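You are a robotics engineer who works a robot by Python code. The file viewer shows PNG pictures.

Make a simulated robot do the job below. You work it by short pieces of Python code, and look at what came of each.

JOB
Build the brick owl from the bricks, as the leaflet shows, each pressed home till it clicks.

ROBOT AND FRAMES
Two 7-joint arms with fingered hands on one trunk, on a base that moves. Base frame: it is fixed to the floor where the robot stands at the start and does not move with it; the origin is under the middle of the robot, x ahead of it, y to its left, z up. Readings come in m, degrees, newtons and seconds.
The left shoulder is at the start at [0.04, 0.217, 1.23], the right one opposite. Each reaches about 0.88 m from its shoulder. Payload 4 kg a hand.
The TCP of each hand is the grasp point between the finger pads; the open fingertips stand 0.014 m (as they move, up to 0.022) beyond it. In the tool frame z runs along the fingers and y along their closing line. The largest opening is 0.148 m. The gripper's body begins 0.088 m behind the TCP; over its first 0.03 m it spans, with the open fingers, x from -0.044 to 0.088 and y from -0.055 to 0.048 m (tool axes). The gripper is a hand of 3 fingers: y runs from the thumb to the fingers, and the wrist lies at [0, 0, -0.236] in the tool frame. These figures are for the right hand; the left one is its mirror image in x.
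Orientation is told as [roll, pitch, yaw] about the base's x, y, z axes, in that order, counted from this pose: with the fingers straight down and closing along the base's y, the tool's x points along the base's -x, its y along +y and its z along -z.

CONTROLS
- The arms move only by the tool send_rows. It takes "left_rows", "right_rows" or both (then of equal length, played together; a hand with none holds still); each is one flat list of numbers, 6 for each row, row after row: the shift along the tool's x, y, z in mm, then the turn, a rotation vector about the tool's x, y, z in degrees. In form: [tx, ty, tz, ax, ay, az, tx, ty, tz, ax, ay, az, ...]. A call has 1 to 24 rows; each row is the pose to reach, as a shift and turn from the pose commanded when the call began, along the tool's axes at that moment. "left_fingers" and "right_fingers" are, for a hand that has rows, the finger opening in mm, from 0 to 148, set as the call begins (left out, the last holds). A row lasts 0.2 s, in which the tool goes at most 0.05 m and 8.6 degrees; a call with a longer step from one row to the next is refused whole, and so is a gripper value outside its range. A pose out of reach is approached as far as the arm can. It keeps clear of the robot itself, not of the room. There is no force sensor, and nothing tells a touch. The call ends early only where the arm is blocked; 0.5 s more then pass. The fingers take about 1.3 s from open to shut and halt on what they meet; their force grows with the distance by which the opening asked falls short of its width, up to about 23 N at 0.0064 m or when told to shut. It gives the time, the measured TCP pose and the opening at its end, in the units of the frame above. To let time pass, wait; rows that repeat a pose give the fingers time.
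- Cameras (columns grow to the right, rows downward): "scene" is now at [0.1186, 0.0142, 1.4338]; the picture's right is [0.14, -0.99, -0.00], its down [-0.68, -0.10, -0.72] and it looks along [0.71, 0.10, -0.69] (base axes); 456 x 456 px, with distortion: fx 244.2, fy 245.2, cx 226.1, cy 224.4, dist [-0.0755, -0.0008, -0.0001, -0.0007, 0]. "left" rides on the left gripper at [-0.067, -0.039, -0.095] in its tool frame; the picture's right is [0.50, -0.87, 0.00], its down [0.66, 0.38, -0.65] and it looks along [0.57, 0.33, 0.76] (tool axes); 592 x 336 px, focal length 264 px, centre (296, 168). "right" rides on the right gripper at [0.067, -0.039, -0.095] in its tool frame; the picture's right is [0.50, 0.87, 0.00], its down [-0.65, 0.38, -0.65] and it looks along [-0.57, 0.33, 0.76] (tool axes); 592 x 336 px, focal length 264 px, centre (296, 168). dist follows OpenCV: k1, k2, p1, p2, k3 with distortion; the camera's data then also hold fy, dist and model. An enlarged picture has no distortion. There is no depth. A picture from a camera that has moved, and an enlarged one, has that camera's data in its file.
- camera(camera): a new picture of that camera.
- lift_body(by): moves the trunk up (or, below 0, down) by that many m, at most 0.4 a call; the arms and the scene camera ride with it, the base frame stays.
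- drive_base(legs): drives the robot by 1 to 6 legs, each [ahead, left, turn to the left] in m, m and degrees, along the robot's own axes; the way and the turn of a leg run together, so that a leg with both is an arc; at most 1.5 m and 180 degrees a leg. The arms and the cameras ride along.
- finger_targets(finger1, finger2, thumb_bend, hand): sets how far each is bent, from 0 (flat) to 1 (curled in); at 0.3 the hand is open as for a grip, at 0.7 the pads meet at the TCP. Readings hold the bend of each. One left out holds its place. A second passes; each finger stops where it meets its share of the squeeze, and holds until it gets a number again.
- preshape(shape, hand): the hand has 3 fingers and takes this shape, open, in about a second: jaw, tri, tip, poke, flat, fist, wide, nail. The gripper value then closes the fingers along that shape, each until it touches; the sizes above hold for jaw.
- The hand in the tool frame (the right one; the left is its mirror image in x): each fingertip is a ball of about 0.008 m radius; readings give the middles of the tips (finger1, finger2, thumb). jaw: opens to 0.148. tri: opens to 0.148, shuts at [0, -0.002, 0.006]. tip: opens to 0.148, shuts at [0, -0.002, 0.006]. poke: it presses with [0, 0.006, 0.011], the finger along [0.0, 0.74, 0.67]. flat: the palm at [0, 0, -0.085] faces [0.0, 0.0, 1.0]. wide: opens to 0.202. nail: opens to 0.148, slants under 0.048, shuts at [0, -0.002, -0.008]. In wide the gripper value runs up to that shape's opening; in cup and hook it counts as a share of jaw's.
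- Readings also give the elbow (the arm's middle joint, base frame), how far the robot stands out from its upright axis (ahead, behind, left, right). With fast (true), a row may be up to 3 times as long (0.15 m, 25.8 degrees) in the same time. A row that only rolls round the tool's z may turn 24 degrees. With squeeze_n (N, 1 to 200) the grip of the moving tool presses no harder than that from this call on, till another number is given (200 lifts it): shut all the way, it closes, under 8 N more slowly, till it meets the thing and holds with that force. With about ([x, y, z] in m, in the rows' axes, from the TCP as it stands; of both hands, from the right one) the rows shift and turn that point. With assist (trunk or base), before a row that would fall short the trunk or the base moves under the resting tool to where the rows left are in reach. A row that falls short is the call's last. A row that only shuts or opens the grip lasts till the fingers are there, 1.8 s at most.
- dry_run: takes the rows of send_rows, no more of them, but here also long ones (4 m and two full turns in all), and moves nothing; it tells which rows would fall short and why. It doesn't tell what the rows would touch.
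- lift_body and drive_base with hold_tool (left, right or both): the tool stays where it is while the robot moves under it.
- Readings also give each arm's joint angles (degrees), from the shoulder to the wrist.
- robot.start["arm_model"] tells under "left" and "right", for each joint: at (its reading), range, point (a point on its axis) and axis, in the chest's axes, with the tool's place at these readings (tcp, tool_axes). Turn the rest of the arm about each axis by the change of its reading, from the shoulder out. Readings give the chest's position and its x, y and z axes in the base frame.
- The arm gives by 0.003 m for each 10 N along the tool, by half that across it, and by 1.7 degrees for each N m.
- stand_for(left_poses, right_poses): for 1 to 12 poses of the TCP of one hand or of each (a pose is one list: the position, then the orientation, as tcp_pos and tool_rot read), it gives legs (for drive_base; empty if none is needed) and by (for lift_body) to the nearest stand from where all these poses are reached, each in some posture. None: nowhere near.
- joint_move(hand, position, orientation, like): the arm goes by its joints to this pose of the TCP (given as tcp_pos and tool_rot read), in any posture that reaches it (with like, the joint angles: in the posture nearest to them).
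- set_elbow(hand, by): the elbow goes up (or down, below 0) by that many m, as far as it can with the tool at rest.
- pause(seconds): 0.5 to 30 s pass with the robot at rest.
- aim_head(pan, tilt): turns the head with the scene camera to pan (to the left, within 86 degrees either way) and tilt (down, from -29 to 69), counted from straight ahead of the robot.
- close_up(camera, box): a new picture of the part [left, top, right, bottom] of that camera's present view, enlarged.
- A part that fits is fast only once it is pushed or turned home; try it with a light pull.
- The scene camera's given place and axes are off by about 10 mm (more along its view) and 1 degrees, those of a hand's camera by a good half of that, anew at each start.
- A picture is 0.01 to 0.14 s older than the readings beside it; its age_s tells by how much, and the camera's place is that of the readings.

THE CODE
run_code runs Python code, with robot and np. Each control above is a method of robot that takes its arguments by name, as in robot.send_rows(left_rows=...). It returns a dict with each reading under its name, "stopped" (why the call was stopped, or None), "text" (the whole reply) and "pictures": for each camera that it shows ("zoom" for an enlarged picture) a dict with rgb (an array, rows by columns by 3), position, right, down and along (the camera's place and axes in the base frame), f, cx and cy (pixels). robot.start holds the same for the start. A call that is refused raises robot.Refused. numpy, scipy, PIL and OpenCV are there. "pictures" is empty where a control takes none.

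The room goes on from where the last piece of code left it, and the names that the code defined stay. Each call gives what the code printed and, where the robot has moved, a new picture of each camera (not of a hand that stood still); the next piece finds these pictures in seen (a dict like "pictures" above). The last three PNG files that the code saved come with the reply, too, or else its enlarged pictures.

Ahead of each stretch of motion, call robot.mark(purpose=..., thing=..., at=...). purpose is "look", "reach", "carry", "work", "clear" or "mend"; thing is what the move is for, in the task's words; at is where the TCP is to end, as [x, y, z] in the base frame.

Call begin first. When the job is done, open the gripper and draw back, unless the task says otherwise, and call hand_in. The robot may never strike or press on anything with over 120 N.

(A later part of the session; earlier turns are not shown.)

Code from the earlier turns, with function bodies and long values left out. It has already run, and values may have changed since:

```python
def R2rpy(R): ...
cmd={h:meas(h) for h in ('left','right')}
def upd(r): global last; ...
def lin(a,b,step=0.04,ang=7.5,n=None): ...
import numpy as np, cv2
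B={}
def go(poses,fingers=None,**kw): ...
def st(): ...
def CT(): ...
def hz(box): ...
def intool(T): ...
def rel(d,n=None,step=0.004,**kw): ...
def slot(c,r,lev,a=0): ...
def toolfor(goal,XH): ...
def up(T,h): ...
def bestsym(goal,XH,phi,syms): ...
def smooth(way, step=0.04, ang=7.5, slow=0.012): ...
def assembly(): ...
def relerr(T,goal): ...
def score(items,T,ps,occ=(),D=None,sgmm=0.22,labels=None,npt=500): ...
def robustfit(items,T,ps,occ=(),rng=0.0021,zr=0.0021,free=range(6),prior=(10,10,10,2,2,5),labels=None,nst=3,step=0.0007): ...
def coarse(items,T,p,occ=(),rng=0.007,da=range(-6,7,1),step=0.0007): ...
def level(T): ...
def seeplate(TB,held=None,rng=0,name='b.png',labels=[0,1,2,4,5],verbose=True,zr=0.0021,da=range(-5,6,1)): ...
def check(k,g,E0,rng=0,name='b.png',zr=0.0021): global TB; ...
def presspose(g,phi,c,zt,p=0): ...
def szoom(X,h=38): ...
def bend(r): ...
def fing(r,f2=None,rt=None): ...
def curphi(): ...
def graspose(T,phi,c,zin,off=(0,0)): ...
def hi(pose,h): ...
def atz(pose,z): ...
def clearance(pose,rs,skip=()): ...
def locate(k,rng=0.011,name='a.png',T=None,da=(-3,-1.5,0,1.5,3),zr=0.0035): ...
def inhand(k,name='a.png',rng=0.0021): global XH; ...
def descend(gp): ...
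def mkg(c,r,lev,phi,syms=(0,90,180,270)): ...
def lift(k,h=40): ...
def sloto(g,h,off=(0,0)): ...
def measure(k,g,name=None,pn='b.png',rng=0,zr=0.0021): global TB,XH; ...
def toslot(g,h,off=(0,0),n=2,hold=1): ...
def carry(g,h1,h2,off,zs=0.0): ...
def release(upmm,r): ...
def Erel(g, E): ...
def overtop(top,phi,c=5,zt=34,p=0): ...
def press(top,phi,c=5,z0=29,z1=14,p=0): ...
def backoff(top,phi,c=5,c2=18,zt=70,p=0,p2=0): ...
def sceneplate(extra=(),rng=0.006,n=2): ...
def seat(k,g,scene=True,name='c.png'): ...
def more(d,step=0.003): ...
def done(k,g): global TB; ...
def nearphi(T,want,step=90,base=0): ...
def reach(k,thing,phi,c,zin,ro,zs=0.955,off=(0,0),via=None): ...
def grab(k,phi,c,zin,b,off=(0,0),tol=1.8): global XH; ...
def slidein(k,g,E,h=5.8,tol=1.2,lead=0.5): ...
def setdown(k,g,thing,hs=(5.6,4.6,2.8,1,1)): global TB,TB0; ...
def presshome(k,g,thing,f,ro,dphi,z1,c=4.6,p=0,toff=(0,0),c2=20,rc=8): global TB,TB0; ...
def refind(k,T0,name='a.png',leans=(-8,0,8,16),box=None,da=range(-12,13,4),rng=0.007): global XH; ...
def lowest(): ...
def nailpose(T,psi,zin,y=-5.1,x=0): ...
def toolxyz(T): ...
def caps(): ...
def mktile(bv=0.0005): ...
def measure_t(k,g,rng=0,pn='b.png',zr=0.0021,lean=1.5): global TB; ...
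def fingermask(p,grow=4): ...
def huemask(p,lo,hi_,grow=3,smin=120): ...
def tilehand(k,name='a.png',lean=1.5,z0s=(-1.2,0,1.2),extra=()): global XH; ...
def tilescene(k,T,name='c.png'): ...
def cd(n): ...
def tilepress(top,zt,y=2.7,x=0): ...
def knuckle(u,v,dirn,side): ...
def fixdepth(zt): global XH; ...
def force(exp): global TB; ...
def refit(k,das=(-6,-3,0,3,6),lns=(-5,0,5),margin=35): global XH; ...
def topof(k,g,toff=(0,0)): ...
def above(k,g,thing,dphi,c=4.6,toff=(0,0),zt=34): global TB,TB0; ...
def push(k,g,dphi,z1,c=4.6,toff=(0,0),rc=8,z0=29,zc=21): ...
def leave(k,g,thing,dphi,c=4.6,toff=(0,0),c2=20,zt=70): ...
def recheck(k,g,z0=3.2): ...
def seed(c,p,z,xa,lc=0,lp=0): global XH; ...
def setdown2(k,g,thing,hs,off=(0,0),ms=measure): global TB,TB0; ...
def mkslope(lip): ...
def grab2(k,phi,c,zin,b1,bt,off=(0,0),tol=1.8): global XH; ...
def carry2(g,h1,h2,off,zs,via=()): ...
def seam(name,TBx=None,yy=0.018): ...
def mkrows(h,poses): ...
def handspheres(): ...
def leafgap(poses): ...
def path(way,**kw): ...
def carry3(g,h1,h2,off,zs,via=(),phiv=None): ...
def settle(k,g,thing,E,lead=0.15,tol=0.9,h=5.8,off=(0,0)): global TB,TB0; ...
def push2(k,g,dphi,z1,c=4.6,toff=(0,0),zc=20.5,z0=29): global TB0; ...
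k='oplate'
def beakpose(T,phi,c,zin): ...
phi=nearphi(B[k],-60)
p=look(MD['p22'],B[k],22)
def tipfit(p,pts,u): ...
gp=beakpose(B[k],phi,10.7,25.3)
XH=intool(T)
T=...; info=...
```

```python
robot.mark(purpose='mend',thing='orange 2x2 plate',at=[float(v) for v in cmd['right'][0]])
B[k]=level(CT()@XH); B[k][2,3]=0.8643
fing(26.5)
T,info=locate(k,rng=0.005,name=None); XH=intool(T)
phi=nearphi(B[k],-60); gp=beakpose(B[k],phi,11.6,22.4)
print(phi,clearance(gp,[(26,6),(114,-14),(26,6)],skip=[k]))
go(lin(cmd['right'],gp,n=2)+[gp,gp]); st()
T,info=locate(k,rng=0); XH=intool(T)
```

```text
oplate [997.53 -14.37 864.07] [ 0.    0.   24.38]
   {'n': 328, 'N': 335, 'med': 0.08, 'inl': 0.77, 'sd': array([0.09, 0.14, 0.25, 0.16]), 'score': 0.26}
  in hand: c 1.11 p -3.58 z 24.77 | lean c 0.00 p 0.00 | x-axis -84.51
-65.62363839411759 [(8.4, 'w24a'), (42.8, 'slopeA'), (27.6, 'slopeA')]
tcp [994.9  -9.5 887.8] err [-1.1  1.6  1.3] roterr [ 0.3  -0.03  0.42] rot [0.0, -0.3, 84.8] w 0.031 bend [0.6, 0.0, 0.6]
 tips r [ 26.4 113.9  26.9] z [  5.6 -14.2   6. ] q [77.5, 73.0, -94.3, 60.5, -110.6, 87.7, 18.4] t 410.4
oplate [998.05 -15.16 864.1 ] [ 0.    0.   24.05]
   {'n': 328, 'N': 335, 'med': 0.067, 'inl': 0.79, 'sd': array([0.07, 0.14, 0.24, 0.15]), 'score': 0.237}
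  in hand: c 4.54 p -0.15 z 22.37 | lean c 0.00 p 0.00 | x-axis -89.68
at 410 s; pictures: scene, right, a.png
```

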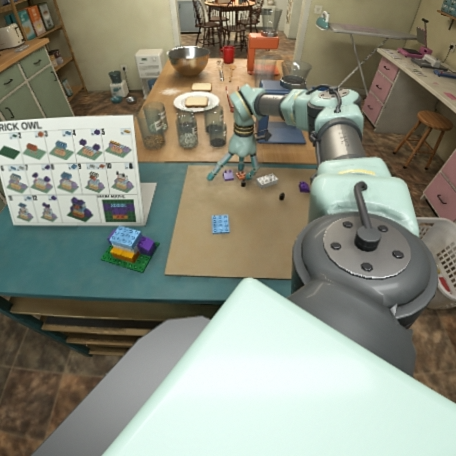

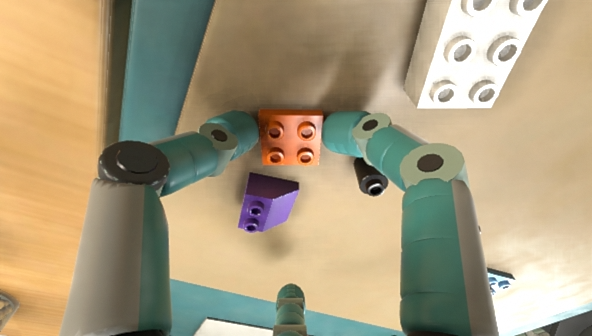

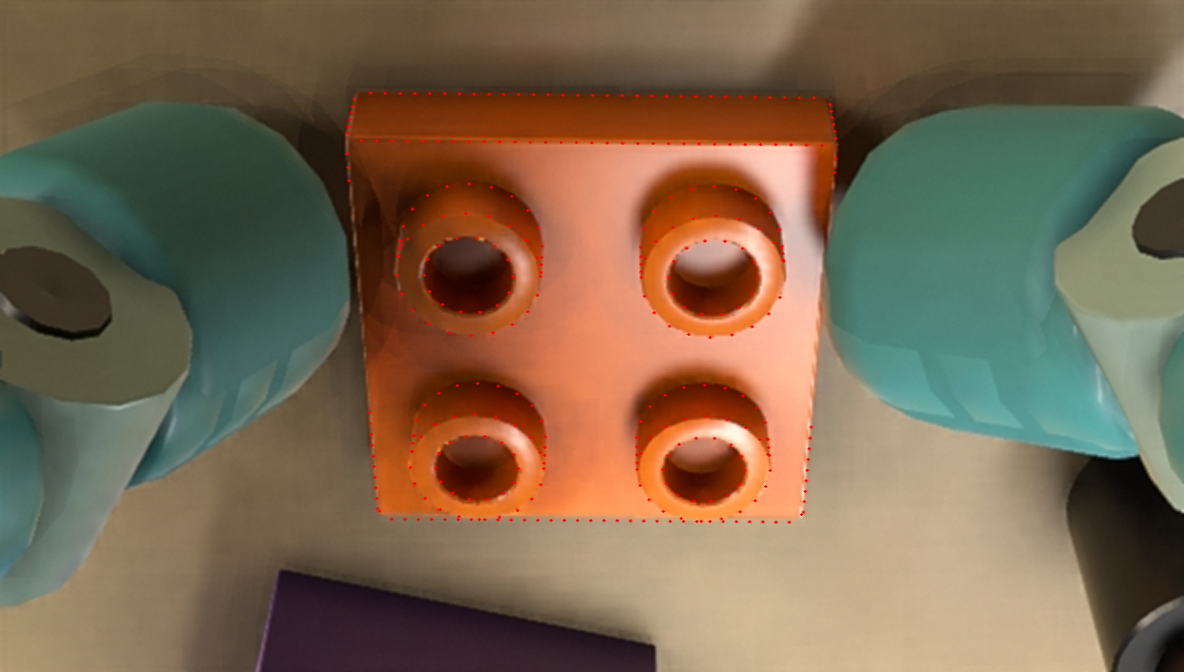

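```python
upd(robot.finger_targets(finger1=0.654,thumb_bend=0.638,hand='right')); st()
T,info=inhand(k,name='b.png')
if info['inl']<0.55:
    refit(k,das=(-8,-4,0,4,8),lns=(-8,0,8)); T,info=inhand(k,name='b.png')
```

```text
tcp [995.5 -10.7 887.9] err [-0.5  0.4  1.4] roterr [ 0.29 -0.13  0.42] rot [-0.1, -0.3, 84.8] w 0.0209 bend [0.64, 0.0, 0.63]
 tips r [ 18.9 113.9  20.6] z [  7.2 -14.2   6.3] q [77.6, 73.0, -94.3, 60.5, -110.7, 87.8, 18.4] t 411.5
oplate {'n': 229, 'N': 234, 'med': 0.077, 'inl': 0.8, 'sd': array([0.14, 0.24, 0.35, 0.37, 0.54, 0.27])}
  in hand: c 1.68 p -2.73 z 23.53 | lean c -0.10 p -0.25 | x-axis -85.50
at 412 s; pictures: scene, right, b.png
```

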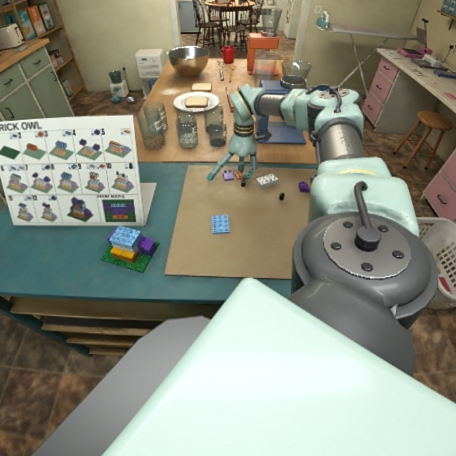

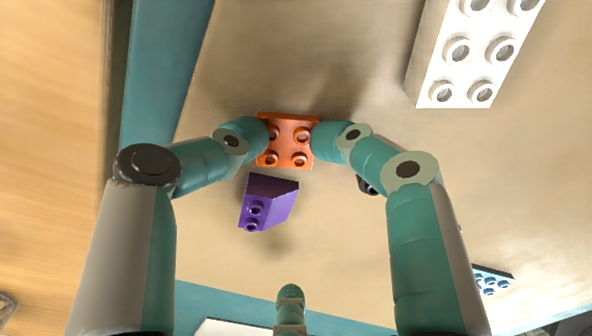

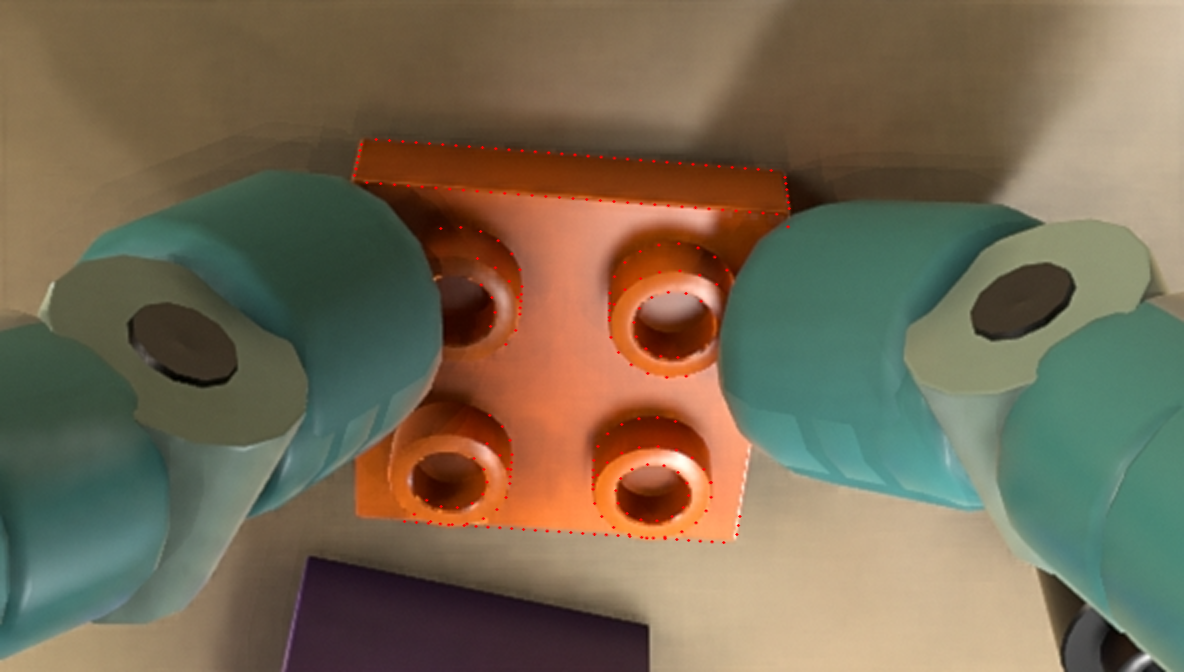

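```python
import inspect
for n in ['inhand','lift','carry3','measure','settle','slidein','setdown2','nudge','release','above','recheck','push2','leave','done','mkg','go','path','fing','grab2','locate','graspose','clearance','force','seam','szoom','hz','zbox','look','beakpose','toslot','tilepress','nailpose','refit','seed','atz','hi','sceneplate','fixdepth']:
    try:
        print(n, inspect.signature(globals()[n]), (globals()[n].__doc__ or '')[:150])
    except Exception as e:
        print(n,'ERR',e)
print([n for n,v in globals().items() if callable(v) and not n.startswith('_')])
r=robot.camera(camera='right')
print(r['text'][:1500])
from PIL import Image
Image.fromarray(r['pictures']['right']['rgb']).resize((1184,672),Image.LANCZOS).save('a.png')
```

```text
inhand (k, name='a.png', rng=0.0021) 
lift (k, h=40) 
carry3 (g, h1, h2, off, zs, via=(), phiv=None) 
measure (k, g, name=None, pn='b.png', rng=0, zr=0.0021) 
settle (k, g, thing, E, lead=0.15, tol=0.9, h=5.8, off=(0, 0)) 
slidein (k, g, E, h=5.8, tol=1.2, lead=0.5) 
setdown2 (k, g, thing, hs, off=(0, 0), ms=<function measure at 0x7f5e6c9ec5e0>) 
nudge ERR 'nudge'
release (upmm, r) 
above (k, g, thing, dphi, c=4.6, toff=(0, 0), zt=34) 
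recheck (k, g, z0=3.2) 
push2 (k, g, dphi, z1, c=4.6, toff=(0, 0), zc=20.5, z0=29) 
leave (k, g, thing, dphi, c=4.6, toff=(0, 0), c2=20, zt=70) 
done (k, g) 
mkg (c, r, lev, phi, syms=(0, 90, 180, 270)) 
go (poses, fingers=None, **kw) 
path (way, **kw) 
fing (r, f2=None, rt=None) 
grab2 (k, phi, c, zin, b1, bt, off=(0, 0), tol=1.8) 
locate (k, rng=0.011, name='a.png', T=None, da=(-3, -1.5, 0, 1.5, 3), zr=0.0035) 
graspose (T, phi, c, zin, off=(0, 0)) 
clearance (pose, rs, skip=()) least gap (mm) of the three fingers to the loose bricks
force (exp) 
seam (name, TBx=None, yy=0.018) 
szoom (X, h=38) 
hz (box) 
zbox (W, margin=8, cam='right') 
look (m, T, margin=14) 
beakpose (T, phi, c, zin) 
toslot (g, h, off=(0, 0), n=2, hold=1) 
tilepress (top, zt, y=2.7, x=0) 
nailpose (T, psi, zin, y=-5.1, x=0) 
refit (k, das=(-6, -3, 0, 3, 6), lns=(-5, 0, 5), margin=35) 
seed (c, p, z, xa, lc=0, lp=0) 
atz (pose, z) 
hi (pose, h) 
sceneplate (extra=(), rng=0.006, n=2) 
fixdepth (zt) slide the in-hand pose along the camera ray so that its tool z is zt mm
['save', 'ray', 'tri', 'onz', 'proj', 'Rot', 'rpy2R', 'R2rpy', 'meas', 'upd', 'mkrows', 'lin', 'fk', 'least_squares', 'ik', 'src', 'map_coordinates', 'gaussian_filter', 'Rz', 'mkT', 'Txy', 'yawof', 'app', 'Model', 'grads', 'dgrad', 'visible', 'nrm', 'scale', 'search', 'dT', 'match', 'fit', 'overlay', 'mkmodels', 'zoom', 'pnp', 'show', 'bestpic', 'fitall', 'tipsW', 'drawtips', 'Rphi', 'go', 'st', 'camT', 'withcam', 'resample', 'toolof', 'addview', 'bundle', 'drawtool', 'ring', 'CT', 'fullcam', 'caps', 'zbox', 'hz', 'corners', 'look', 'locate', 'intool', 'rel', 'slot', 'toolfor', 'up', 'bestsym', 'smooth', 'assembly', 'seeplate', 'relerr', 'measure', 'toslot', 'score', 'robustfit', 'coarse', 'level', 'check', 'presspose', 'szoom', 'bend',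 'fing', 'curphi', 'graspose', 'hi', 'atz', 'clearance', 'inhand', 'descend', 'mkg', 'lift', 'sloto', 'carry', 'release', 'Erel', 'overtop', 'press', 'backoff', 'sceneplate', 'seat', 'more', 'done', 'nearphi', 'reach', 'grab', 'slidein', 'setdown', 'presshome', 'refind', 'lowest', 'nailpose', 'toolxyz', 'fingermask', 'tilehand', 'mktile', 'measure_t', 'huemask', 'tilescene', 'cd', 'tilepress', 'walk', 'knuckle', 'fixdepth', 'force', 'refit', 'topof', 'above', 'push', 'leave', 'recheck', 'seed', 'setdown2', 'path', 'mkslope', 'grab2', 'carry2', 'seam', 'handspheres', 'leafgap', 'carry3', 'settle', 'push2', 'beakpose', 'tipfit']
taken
at 412 s; pictures: a.png
```

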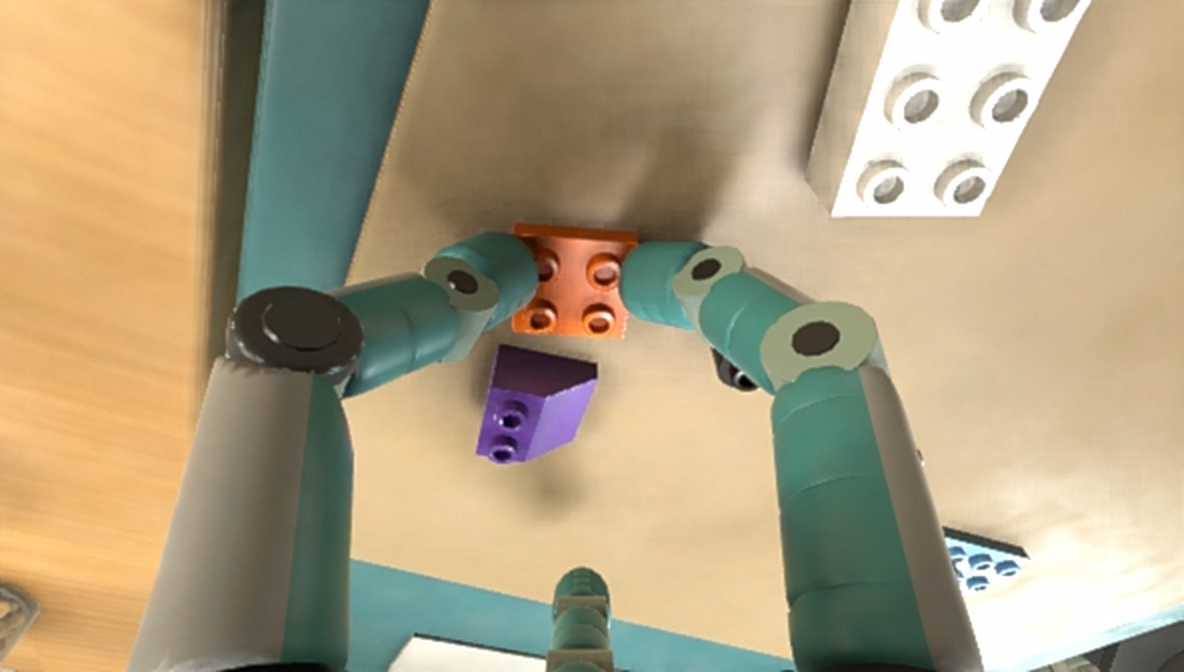

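```python
for n in ['lift','hi','up','inhand','release','settle','slidein','setdown2','toslot','sloto','carry3','mkg']:
    print('=====',n); 
    try: cd(n)
    except Exception as e: print(e)
```

```text
===== lift
lift (k, h=40) : cmd 'right' [] unpack_sequence ->('p0', 'R'); go + NULL 4 12 25 h tuple4 get_iter z swap list0 swap get_iter for_iter ->('z', 'p0'); 0 0 z 0.001 * list3 + R tuple2 list_append jump_backward end_for ; swap ->z; call1 ; st + NULL call0 ; inhand + NULL k call1 return_value swap ; swap ->z; reraise 

===== hi
hi (pose, h) : pose 0 [] 0 0 h 0.001 * list3 + pose 1 [] tuple2 return_value 

===== up
up (T, h) : T .copy call0 ->('T', 'T'); (2, 3) copy copy [] h 0.001 * += swap swap ->None; T return_value 

===== inhand
inhand (k, name='a.png', rng=0.0021) : MD kinds k [] [] ->m; CT + NULL call0 XH @ ->T; look + NULL m, T 18 call3 ->p; kinds k [] 'round' == ->rnd; rnd to_bool pop_jump_if_true coarse + NULL m np .eye 4 call1 tuple2 list1 T, p 0.0028 range + NULL -6 7 2 call3 ('rng', 'da') call_kw ->T; robustfit + NULL m, T p list1 rng 0.0021 rnd to_bool pop_jump_if_false range + NULL 5 call1 jump_forward range + NULL 6 call1 (10, 10, 10, 8, 8, 8) ('rng', 'zr', 'free', 'prior') call_kw unpack_sequence ->('T', 'info'); fit + NULL m, T p list1 rnd to_bool pop_jump_if_false range + NULL 5 call1 jump_forward range + NULL 6 call1 (0.9, 0.7, 0.5, 0.4) (10, 10, 10, 8, 8, 8) ('free', 'rgs', 'prior') call_kw unpack_sequence ->('T', 'info'); print + NULL k, info call2 ; intool + NULL T call1 ->XH; name to_bool pop_jump_if_false overlay + NULL p, m T tuple2 list1 name 2 ('k',) call_kw ; T, info tuple2 return_value 

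===== release
release (upmm, r) : cmd 'right' [] unpack_sequence ->('p0', 'R'); go + NULL p0 0 0 upmm 0.001 * list3 + R tuple2 list1 2 * call1 ; fing + NULL r call1 ; return_const 

===== settle
settle (k, g, thing, E, lead=0.15, tol=0.9, h=5.8, off=(0, 0)) : slidein + NULL k, g E, h tol, lead ('h', 'tol', 'lead') call_kw ->E; TB (2, 3) [] ->z0; setdown2 + NULL k, g thing (5.2, 4.2, 2.9, 1.6, 1.6, 1.6) off call5 unpack_sequence ->('E', 'f'); np .abs E None 2 slice2 3 tuple2 [] call1 .max call0 0.00055 bool(>) pop_jump_if_false print + NULL 'nudge' call1 ; toslot + NULL g 3.0 (0, 0) 2 2 ('n', 'hold') call_kw ; measure + NULL k, g call2 unpack_sequence ->('T', 'E'); z0 TB (2, 3) [] - 0.0003 / ->f; level + NULL TB call1 ->TB0; z0 TB0 (2, 3) ->None; E, f tuple2 return_value 

===== slidein
slidein (k, g, E, h=5.8, tol=1.2, lead=0.5) : range + NULL 3 call1 get_iter for_iter ->i; E None 2 slice2 3 tuple2 [] 1000 * ->e; np .clip e -1.5 1.5 call3 unary_negative 1.5 / lead * ->off; toslot + NULL g, h off, i 0 bool(==) pop_jump_if_false 3 jump_forward 2 ('n',) call_kw ; measure + NULL k, g None ('pn',) call_kw unpack_sequence ->('T', 'E'); np .abs E None 2 slice2 3 tuple2 [] call1 .max call0 1000 * tol bool(<) pop_jump_if_true jump_backward ; E return_value end_for ; E return_value 

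===== setdown2
setdown2 (k, g, thing, hs, off=(0, 0), ms=<function measure at 0x7f5e6c9ec5e0>) : robot .mark 'work' thing toolfor + NULL slot + NULL g call_function_ex XH call2 0 [] get_iter v swap list0 swap get_iter for_iter ->v; float + NULL v call1 list_append jump_backward end_for ; swap ->v; ('purpose', 'thing', 'at') call_kw ; TB .copy call0 ->TB0; go + NULL hs get_iter h swap list0 swap get_iter for_iter ->h; toolfor + NULL sloto + NULL g, h off call3 XH call2 list_append jump_backward end_for ; swap ->h; call1 ; st + NULL call0 ; up + NULL TB 3.5 hs -1 [] - unary_negative 0.7 * call2 ->TB; ms k, g call2 unpack_sequence ->('T', 'E'); TB0 (2, 3) [] TB (2, 3) [] - 0.0003 / ->f; print + NULL 'force ~' round + NULL f 1 call2 call2 ; E, f tuple2 return_value swap ; swap ->v; reraise swap ; swap ->h; reraise 

===== toslot
toslot (g, h, off=(0, 0), n=2, hold=1) : lin + NULL cmd 'right' [] toolfor + NULL sloto + NULL g, h off call3 XH call2 n ('n',) call_kw ->ps; go + NULL ps, ps -1 [] list1 hold * + call1 return_value 

===== sloto
sloto (g, h, off=(0, 0)) : up + NULL slot + NULL g call_function_ex h call2 ->('T', 'T'); None 3 slice2 3 tuple2 copy copy [] TB None 3 slice2 None 3 slice2 tuple2 [] np .array off 0 [] off 1 [] 0 list3 call1 @ 0.001 * += swap swap ->None; T return_value 

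===== carry3
carry3 (g, h1, h2, off, zs, via=(), phiv=None) : cmd 'right' [] ->a; toolfor + NULL sloto + NULL g, h1 off call3 XH call2 ->b; toolfor + NULL sloto + NULL g, h2 off call3 XH call2 ->c; max + NULL a 0 [] 2 [] b 0 [] 2 [] zs call3 ->z; a 0 [] list1 via get_iter v swap list0 swap get_iter for_iter ->v; np .array v 0 [] v 1 [] z list3 call1 list_append jump_backward end_for ; swap ->v; + b 0 [] list1 + ->pts; pts 1 [] a 0 [] - ->d; 0 d 2 ->None; np .linalg .norm d call1 ->L; pts .insert 1 np .r_ a 0 [] d min + NULL 0.5 0.07 L / call2 * + None 2 binary_slice z tuple2 [] call2 ; np .r_ b 0 [] None 2 binary_slice z tuple2 [] pts -1 ->None; np .r_ 0 np .cumsum zip + NULL pts None -1 binary_slice pts 1 None binary_slice call2 get_iter p_ q swap list0 swap get_iter for_iter unpack_sequence ->p_; ->q; np .linalg .norm q p_ - call1 list_append jump_backward end_for ; swap ->q; ->p_; call1 tuple2 [] ->s; s s -1 [] /= ->s; Rot .from_matrix a 1 [] .T b 1 [] @ call1 .as_rotvec call0 ->rv; zip + NULL pts 1 None binary_slice s 1 None binary_slice call2 get_iter p_ u swap list0 swap get_iter for_iter unpack_sequence ->p_; ->u; p_, a 1 [] Rot .from_rotvec rv u * call1 .as_matrix call0 @ tuple2 list_append jump_backward end_for ; ->way; ->p_; ->u; path + NULL way c list1 + call1 unpack_sequence ->ps; ->ok; ok to_bool pop_jump_if_true  raise_varargs go + NULL ps ps -1 [] list1 2 * + call1 ; st + NULL call0 ; return_const swap ; swap ->v; reraise swap ; swap ->q; ->p_; reraise swap ; swap ->u; ->p_; reraise 

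===== mkg
mkg (c, r, lev, phi, syms=(0, 90, 180, 270)) : bestsym + NULL slot + NULL c, r lev call3 XH phi, syms call4 ->('goal', 'c'); r, lev round + NULL yawof + NULL np .linalg .inv TB call1 goal @ call1 90 / call1 90 * tuple4 return_value
at 412 s; pictures: none, as the robot has not moved
```

```python
k='oplate'
g=mkg(3.5,1.5,3,-19); print(g)
tgt=toolfor(slot(*g),XH); print(tgt[0], R2rpy(tgt[1]))
robot.mark(purpose='carry',thing='orange 2x2 plate (beak)',at=[float(v) for v in tgt[0]])
XHb=XH.copy()
p0_,R_=cmd['right']
go([(p0_+[0,0,z*0.001],R_) for z in (3,7,12,12)]); st()
T,info=inhand(k)
print(T[:3,3])
```

```text
(3.5, 1.5, 3, 180)
[0.6825 0.3118 0.9428] [ -0.1661  -0.217  135.8446]
tcp [996.  -10.4 900.3] err [-0.   0.7  1.8] roterr [ 0.29 -0.13  0.42] rot [-0.1, -0.3, 84.8] w 0.0208 bend [0.64, 0.0, 0.63]
 tips r [ 18.9 113.9  20.6] z [  7.2 -14.2   6.3] q [79.1, 73.5, -94.3, 61.3, -111.8, 89.6, 17.9] t 412.6
oplate {'n': 218, 'N': 220, 'med': 0.069, 'inl': 0.82, 'sd': array([0.15, 0.27, 0.39, 0.39, 0.59, 0.3 ])}
  in hand: c 2.94 p -2.96 z 23.75 | lean c -4.74 p -1.23 | x-axis -85.01
[ 1.     -0.0125  0.8747]
at 413 s; pictures: scene, right, a.png
```

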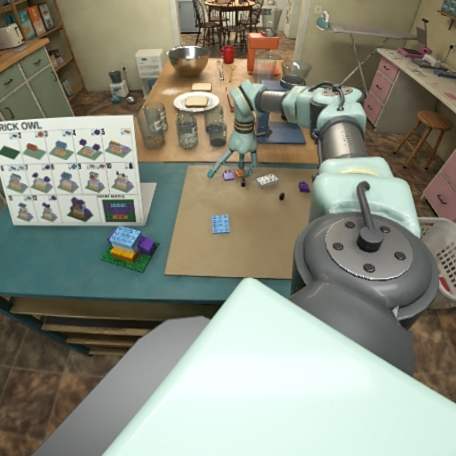

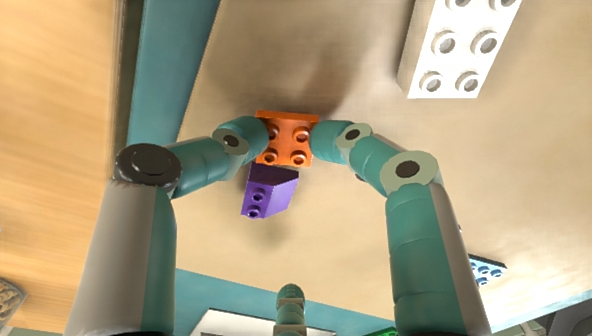

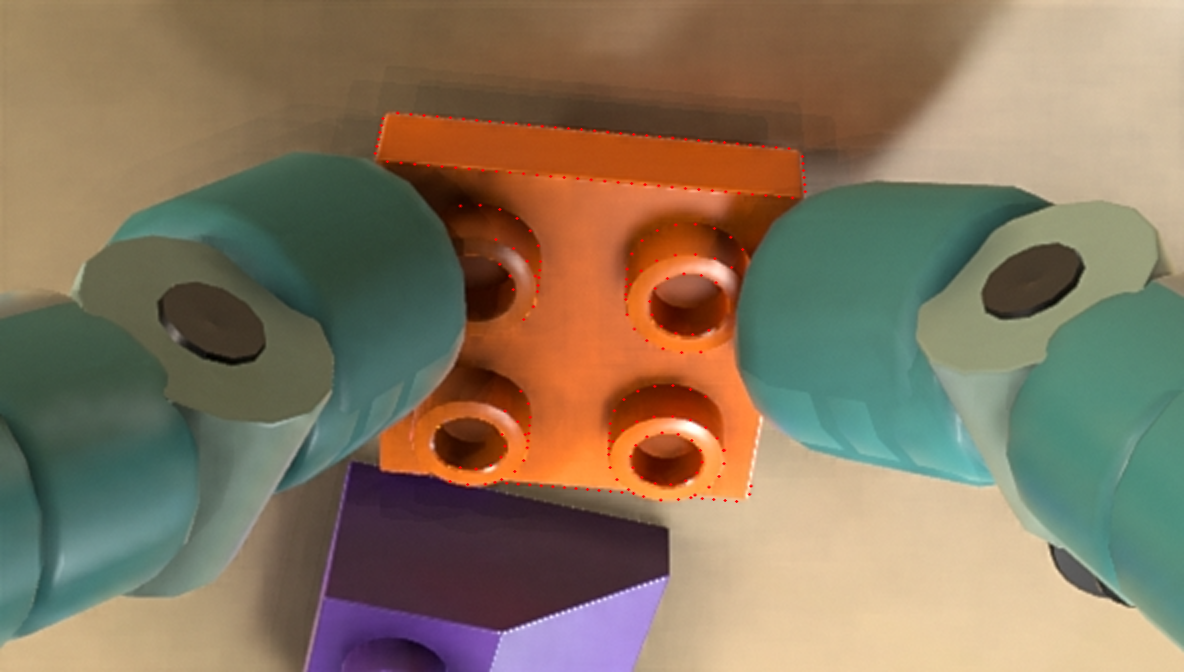

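```python
r=robot.pause(seconds=1.5); upd(r) if False else None
st()
T,info=inhand(k)
```

```text
tcp [996.  -10.4 900.3] err [-0.   0.7  1.8] roterr [ 0.29 -0.13  0.42] rot [-0.1, -0.3, 84.8] w 0.0208 bend [0.64, 0.0, 0.63]
 tips r [ 18.9 113.9  20.6] z [  7.2 -14.2   6.3] q [79.1, 73.5, -94.3, 61.3, -111.8, 89.6, 17.9] t 412.6
oplate {'n': 217, 'N': 220, 'med': 0.062, 'inl': 0.82, 'sd': array([0.14, 0.26, 0.38, 0.39, 0.57, 0.28])}
  in hand: c 2.98 p -2.97 z 23.72 | lean c -4.83 p -1.08 | x-axis -84.94
at 414 s; pictures: scene, a.png
```

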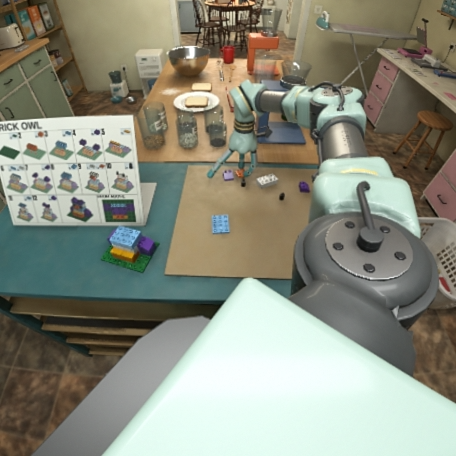

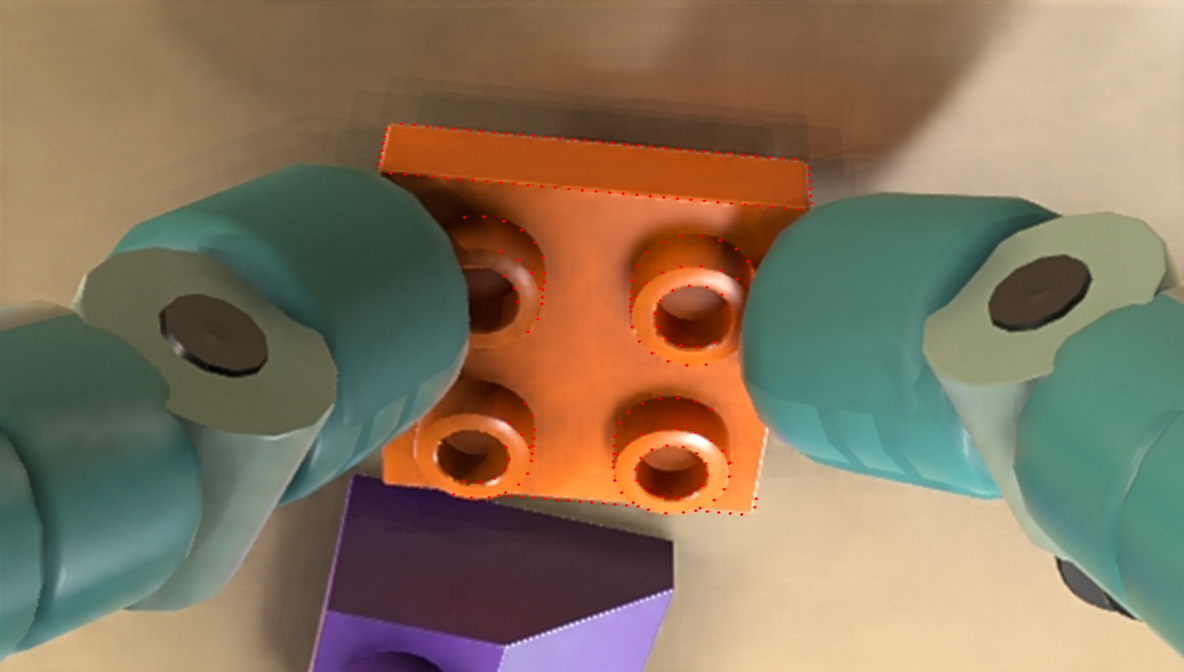

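```python
p0_,R_=cmd['right']
go([(p0_+[0,0,z*0.001],R_) for z in (8,20,34)])
carry3(g,32,13,(0,0),0.955,via=[(0.76,0.12)])
T,E=measure(k,g,rng=0.008)
```

```text
rows 15 leaflet gap 70
tcp [680.3 309.6 958.4] err [-2.8 -1.5  2.3] roterr [ 0.05 -0.22  0.27] rot [1.3, -4.6, 136.6] w 0.0179 bend [0.65, 0.0, 0.63]
 tips r [ 17.5 113.9  20.6] z [  6.3 -14.2   6.3] q [88.1, 43.7, -93.9, 103.9, -119.6, 97.9, 35.3] t 419.4
oplate {'n': 64, 'N': 192, 'med': 0.082, 'inl': 0.25, 'sd': array([0.38, 0.56, 0.8 , 2.25, 1.47, 1.6 ])}
  in hand: c 6.90 p -4.73 z 22.83 | lean c -10.25 p -5.60 | x-axis -87.61
plate [701.01 308.68 855.21] [  -0.09   -0.06 -108.75]
   {'n': 2967, 'N': 3133, 'med': 0.084, 'inl': 0.69, 'sd': array([0.03, 0.02, 0.04, 0.02, 0.03, 0.02]), 'score': 0.252}
  brick vs slot (plate axes): mm [-2.01  2.57 14.21] deg [ 5.86 -4.15  3.35]
at 419 s; pictures: scene, right, b.png
```

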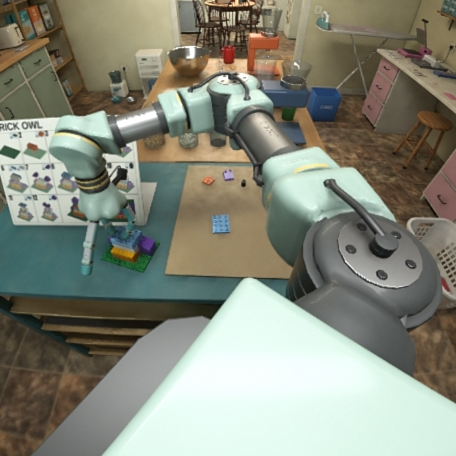

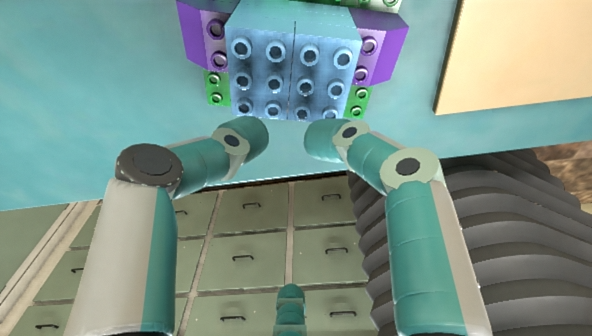

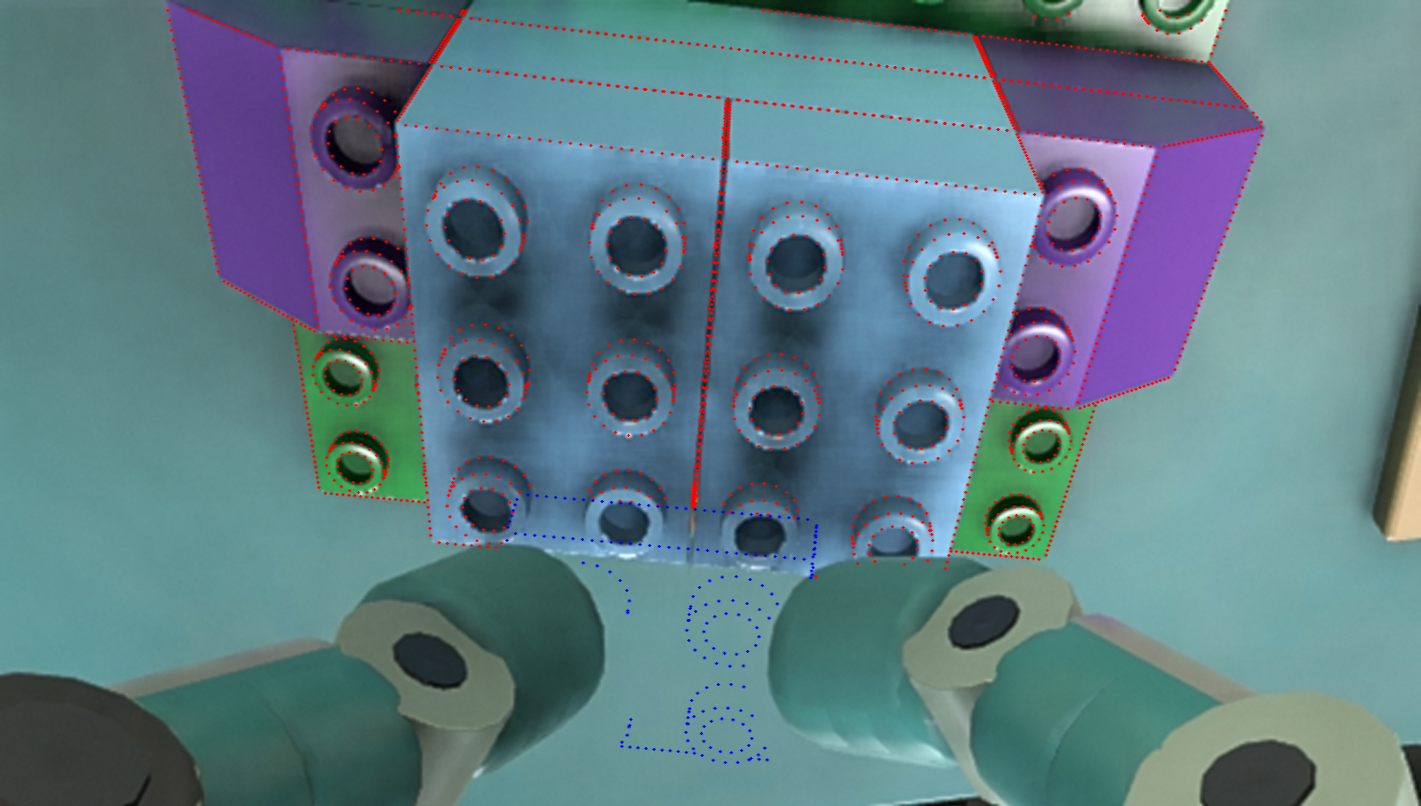

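```python
r=robot.close_up(camera='scene',box=[190,155,266,205])
p=r['pictures']['zoom']
Image.fromarray(p['rgb']).save('a.png'); print(p['rgb'].shape)
r=robot.close_up(camera='scene',box=[193,165,223,195])
p2=r['pictures']['zoom']
Image.fromarray(p2['rgb']).save('b.png')
cd('szoom'); cd('fit'); cd('robustfit'); cd('coarse'); cd('locate'); cd('grab2'); cd('fing'); cd('bend'); cd('nailpose'); cd('graspose')
```

```text
oom (X, h=38) : proj + NULL robot .camera 'scene' ('camera',) call_kw 'pictures' [] 'scene' [] X call2 unpack_sequence ->('u', 'v'); zoom + NULL 'scene' u, h - v, h - u, h + v, h + list4 call2 return_value 

fit (items, T, pics, free=(0, 1, 5), occ=(), labels=None, rgs=(1.2, 0.8, 0.5, 0.4, 0.4), prior=None) : isinstance + NULL items Model call2 to_bool pop_jump_if_false items np .eye 4 call1 tuple2 list1 ->items; list + NULL free call1 ->free; T .copy call0 ->T0; np .zeros 6 call1 ->xt; rgs get_iter extended_arg for_iter ->rg; list0 ->M; items get_iter m To swap list0 swap get_iter for_iter unpack_sequence ->('m', 'To'); m T To @ tuple2 list_append jump_backward end_for ; ->placed; ->m; ->To; pics get_iter for_iter ->p; zip + NULL items, placed call2 get_iter for_iter unpack_sequence unpack_sequence ->('m', 'To'); unpack_sequence ->m_; ->Tw; match + NULL m Tw p, rg list + NULL occ call1 placed + labels call6 ->r; r pop_jump_if_not_none jump_backward len + NULL r 0 [] call1 to_bool pop_jump_if_true jump_backward M .append p app + NULL To r 0 [] call2 list2 r 1 None binary_slice list_extend call_intrinsic_1 call1 ; jump_backward end_for ; jump_backward end_for ; M to_bool pop_jump_if_true T dict + NULL 0 ('n',) call_kw tuple2 swap ; return_value (True,) M T free tuple3 <code object res at 0x7f5e6d44a230, file "<string>", line 155> make_function set_function_attribute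 set_function_attribute ->res; np .zeros len + NULL free call1 call1 ->y; res y call1 ->r0; np .stack range + NULL len + NULL free call1 call1 get_iter k swap list0 swap get_iter for_iter ->k; res np .eye len + NULL free call1 call1 k [] 0.01 * call1 r0 - 0.01 / list_append jump_backward end_for ; swap ->k; 1 call2 ->J; prior pop_jump_if_not_none np .zeros len + NULL free call1 call1 jump_forward 0.25 np .array prior float call2 free [] / 2 ** ->Pm; range + NULL 8 call1 get_iter for_iter ->it; r0 J y @ + ->r; 1 1 r 0.3 rg * / 2 ** + / ->wt; J .T J wt None None slice2 None tuple2 [] * @ np .diag Pm 1e-06 + call1 + ->H; np .linalg .solve H J .T wt r0 * @ Pm xt free [] * + call2 unary_negative ->y; jump_backward end_for ; np .zeros 6 call1 ->x; y x free ->None; xt x += ->xt; dT + NULL T x call2 ->T; r0 J y @ + ->r; extended_arg jump_backward end_for ; T dict + NULL len + NULL r call1 sum + NULL <code object <genexpr> at 0x7f5e6cd7f430, file "<string>", line 165> make_function M get_iter call0 call1 round + NULL float + NULL np .median abs + NULL r call1 call1 call1 3 call2 round + NULL float + NULL abs + NULL r call1 0.15 < .sum call0 sum + NULL <code object <genexpr> at 0x7f5e6cd7f530, file "<string>", line 165> make_function M get_iter call0 call1 / call1 2 call2 0.3 np .sqrt np .diag np .linalg .inv H call1 call1 call1 * .round 2 call1 ('n', 'N', 'med', 'inl', 'sd') call_kw tuple2 return_value swap ; swap ->To; ->m; reraise swap ; swap ->k; reraise 

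robustfit (items, T, ps, occ=(), rng=0.0021, zr=0.0021, free=range(0, 6), prior=(10, 10, 10, 2, 2, 5), labels=None, nst=3, step=0.0007) : isinstance + NULL items Model call2 to_bool pop_jump_if_false items np .eye 4 call1 tuple2 list1 ->items; np .arange rng unary_negative rng 1e-09 + step call3 ->g; np .array g get_iter x y z swap list0 swap get_iter for_iter ->('x', 'g'); get_iter get_iter for_iter ->y; np .arange zr unary_negative zr 1e-09 + 0.0007 call3 get_iter get_iter for_iter ->('z', 'x'); y, z tuple3 list_append jump_backward end_for ; jump_backward end_for ; jump_backward end_for ; swap ->z; ->y; ->x; call1 ->D; score + NULL items, T ps, occ D 0.33 130 ('sgmm', 'npt') call_kw ->s; list0 ->starts; np .argsort s unary_negative call1 get_iter for_iter ->i; all + NULL D i tuple2 <code object <genexpr> at 0x7f5e6cce70f0, file "<string>", line 19> make_function set_function_attribute starts get_iter call0 call1 to_bool pop_jump_if_false starts .append D i [] call1 ; len + NULL starts call1 nst bool(>=) pop_jump_if_true jump_backward ; jump_forward end_for ; None ->best; starts get_iter for_iter ->d; T .copy call0 ->T1; T1 None 3 slice2 3 tuple2 copy copy [] d += swap swap ->None; fit + NULL items T1 ps, free occ, labels (0.9, 0.7, 0.5, 0.4) prior ('free', 'occ', 'labels', 'rgs', 'prior') call_kw unpack_sequence ->T1; ->info; score + NULL items T1 ps, occ call4 0 [] ->sc; best pop_jump_if_none sc best 0 [] bool(>) pop_jump_if_true jump_backward sc T1 info tuple3 ->best; jump_backward end_for ; fit + NULL items best 1 [] ps, free occ, labels (0.4, 0.35) prior ('free', 'occ', 'labels', 'rgs', 'prior') call_kw unpack_sequence ->T1; ->info; round + NULL float + NULL best 0 [] call1 3 call2 info 'score' ->None; T1 info tuple2 return_value swap ; swap ->z; ->y; ->x; reraise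 

coarse (items, T, p, occ=(), rng=0.007, da=range(-6, 7), step=0.0007) : np .arange rng unary_negative rng 1e-09 + step call3 ->g; np .array g get_iter x y swap list0 swap get_iter for_iter ->('x', 'g'); get_iter get_iter for_iter ->('y', 'x'); y 0 tuple3 list_append jump_backward end_for ; jump_backward end_for ; swap ->y; ->x; call1 ->D; -1 T tuple2 ->best; da get_iter for_iter ->a; dT + NULL T 0 0 0 0 0 a list6 call2 ->Ta; score + NULL items, Ta p list1 occ, D 0.45 260 ('sgmm', 'npt') call_kw ->('s', 's'); .argmax call0 ->i; s, i [] best 0 [] bool(>) pop_jump_if_true jump_backward Ta .copy call0 ->Tb; Tb None 3 slice2 3 tuple2 copy copy [] D, i [] += swap swap ->None; s, i [] Tb tuple2 ->best; jump_backward end_for ; best 1 [] return_value swap ; swap ->y; ->x; reraise 

locate (k, rng=0.011, name='a.png', T=None, da=(-3, -1.5, 0, 1.5, 3), zr=0.0035) : MD kinds k [] [] ->('m', 'T'); pop_jump_if_not_none B k [] jump_forward T ->T; look + NULL m, T rng to_bool pop_jump_if_false 22 jump_forward 14 call3 ->p; kinds k [] 'round' == ->rnd; rng to_bool pop_jump_if_false coarse + NULL m np .eye 4 call1 tuple2 list1 T, p rng, rnd to_bool pop_jump_if_false (0,) jump_forward da ('rng', 'da') call_kw ->T; robustfit + NULL m, T p list1 0.0021 zr, rnd to_bool pop_jump_if_false (0, 1, 2) jump_forward (0, 1, 2, 5) (10, 10, 4, 1, 1, 5) ('rng', 'zr', 'free', 'prior') call_kw unpack_sequence ->('T', 'info'); show + NULL T, k call2 ; print + NULL '  ' info call2 ; name to_bool pop_jump_if_false overlay + NULL p, m T tuple2 list1 name 2 ('k',) call_kw ; T B k ->None; T, info tuple2 return_value 

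grab2 (k, phi, c, zin, b1, bt, off=(0, 0), tol=1.8) : graspose + NULL B k [] phi, c zin, off call5 ->gp; descend + NULL gp call1 ; st + NULL call0 ; locate + NULL k 0 None ('rng', 'name') call_kw unpack_sequence ->('T', 'info'); intool + NULL T call1 ->XH; graspose + NULL T, phi c, zin off call5 ->('g2', 'g2'); 0 [] gp 0 [] - 1000.0 * ->e; np .abs e call1 .max call0 tol bool(>) pop_jump_if_false print + NULL 'correct' e call2 ; go + NULL g2, g2 list2 call1 ; locate + NULL k 0 None ('rng', 'name') call_kw unpack_sequence ->('T', 'info'); intool + NULL T call1 ->XH; upd + NULL robot .finger_targets b1, bt 'right' ('finger1', 'thumb_bend', 'hand') call_kw call1 ; st + NULL call0 ; inhand + NULL k 'b.png' ('name',) call_kw unpack_sequence ->('T', 'info'); info 'inl' [] 0.55 bool(<) pop_jump_if_false refit + NULL k (-8, -4, 0, 4, 8) (-8, 0, 8) ('das', 'lns') call_kw ; inhand + NULL k 'b.png' ('name',) call_kw unpack_sequence ->('T', 'info'); print + NULL lowest + NULL call0 call1 ; T, info tuple2 return_value 

fing (r, f2=None, rt=None) : dict + NULL bend + NULL r call1 bend + NULL rt pop_jump_if_not_none r jump_forward rt call1 'right' ('finger1', 'thumb_bend', 'hand') call_kw ->a; f2 pop_jump_if_none f2, a 'finger2' ->None; upd + NULL robot .finger_targets () map0 a dict_merge call_function_ex call1 return_value 

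bend (r) : float + NULL 0.3 82 r - 185 / + call1 return_value 

nailpose (T, psi, zin, y=-5.1, x=0) : rpy2R + NULL 0 0 psi list3 call1 ->('R', 'T'); None 3 slice2 3 tuple2 [] R np .array x, y zin list3 call1 @ 0.001 * - R tuple2 return_value 

graspose (T, phi, c, zin, off=(0, 0)) : presspose + NULL app + NULL T, off 0 [] 0.001 * off 1 [] 0.001 * 0 list3 call2 phi, c zin call4 return_value
at 419 s; pictures: a.png, b.png
```

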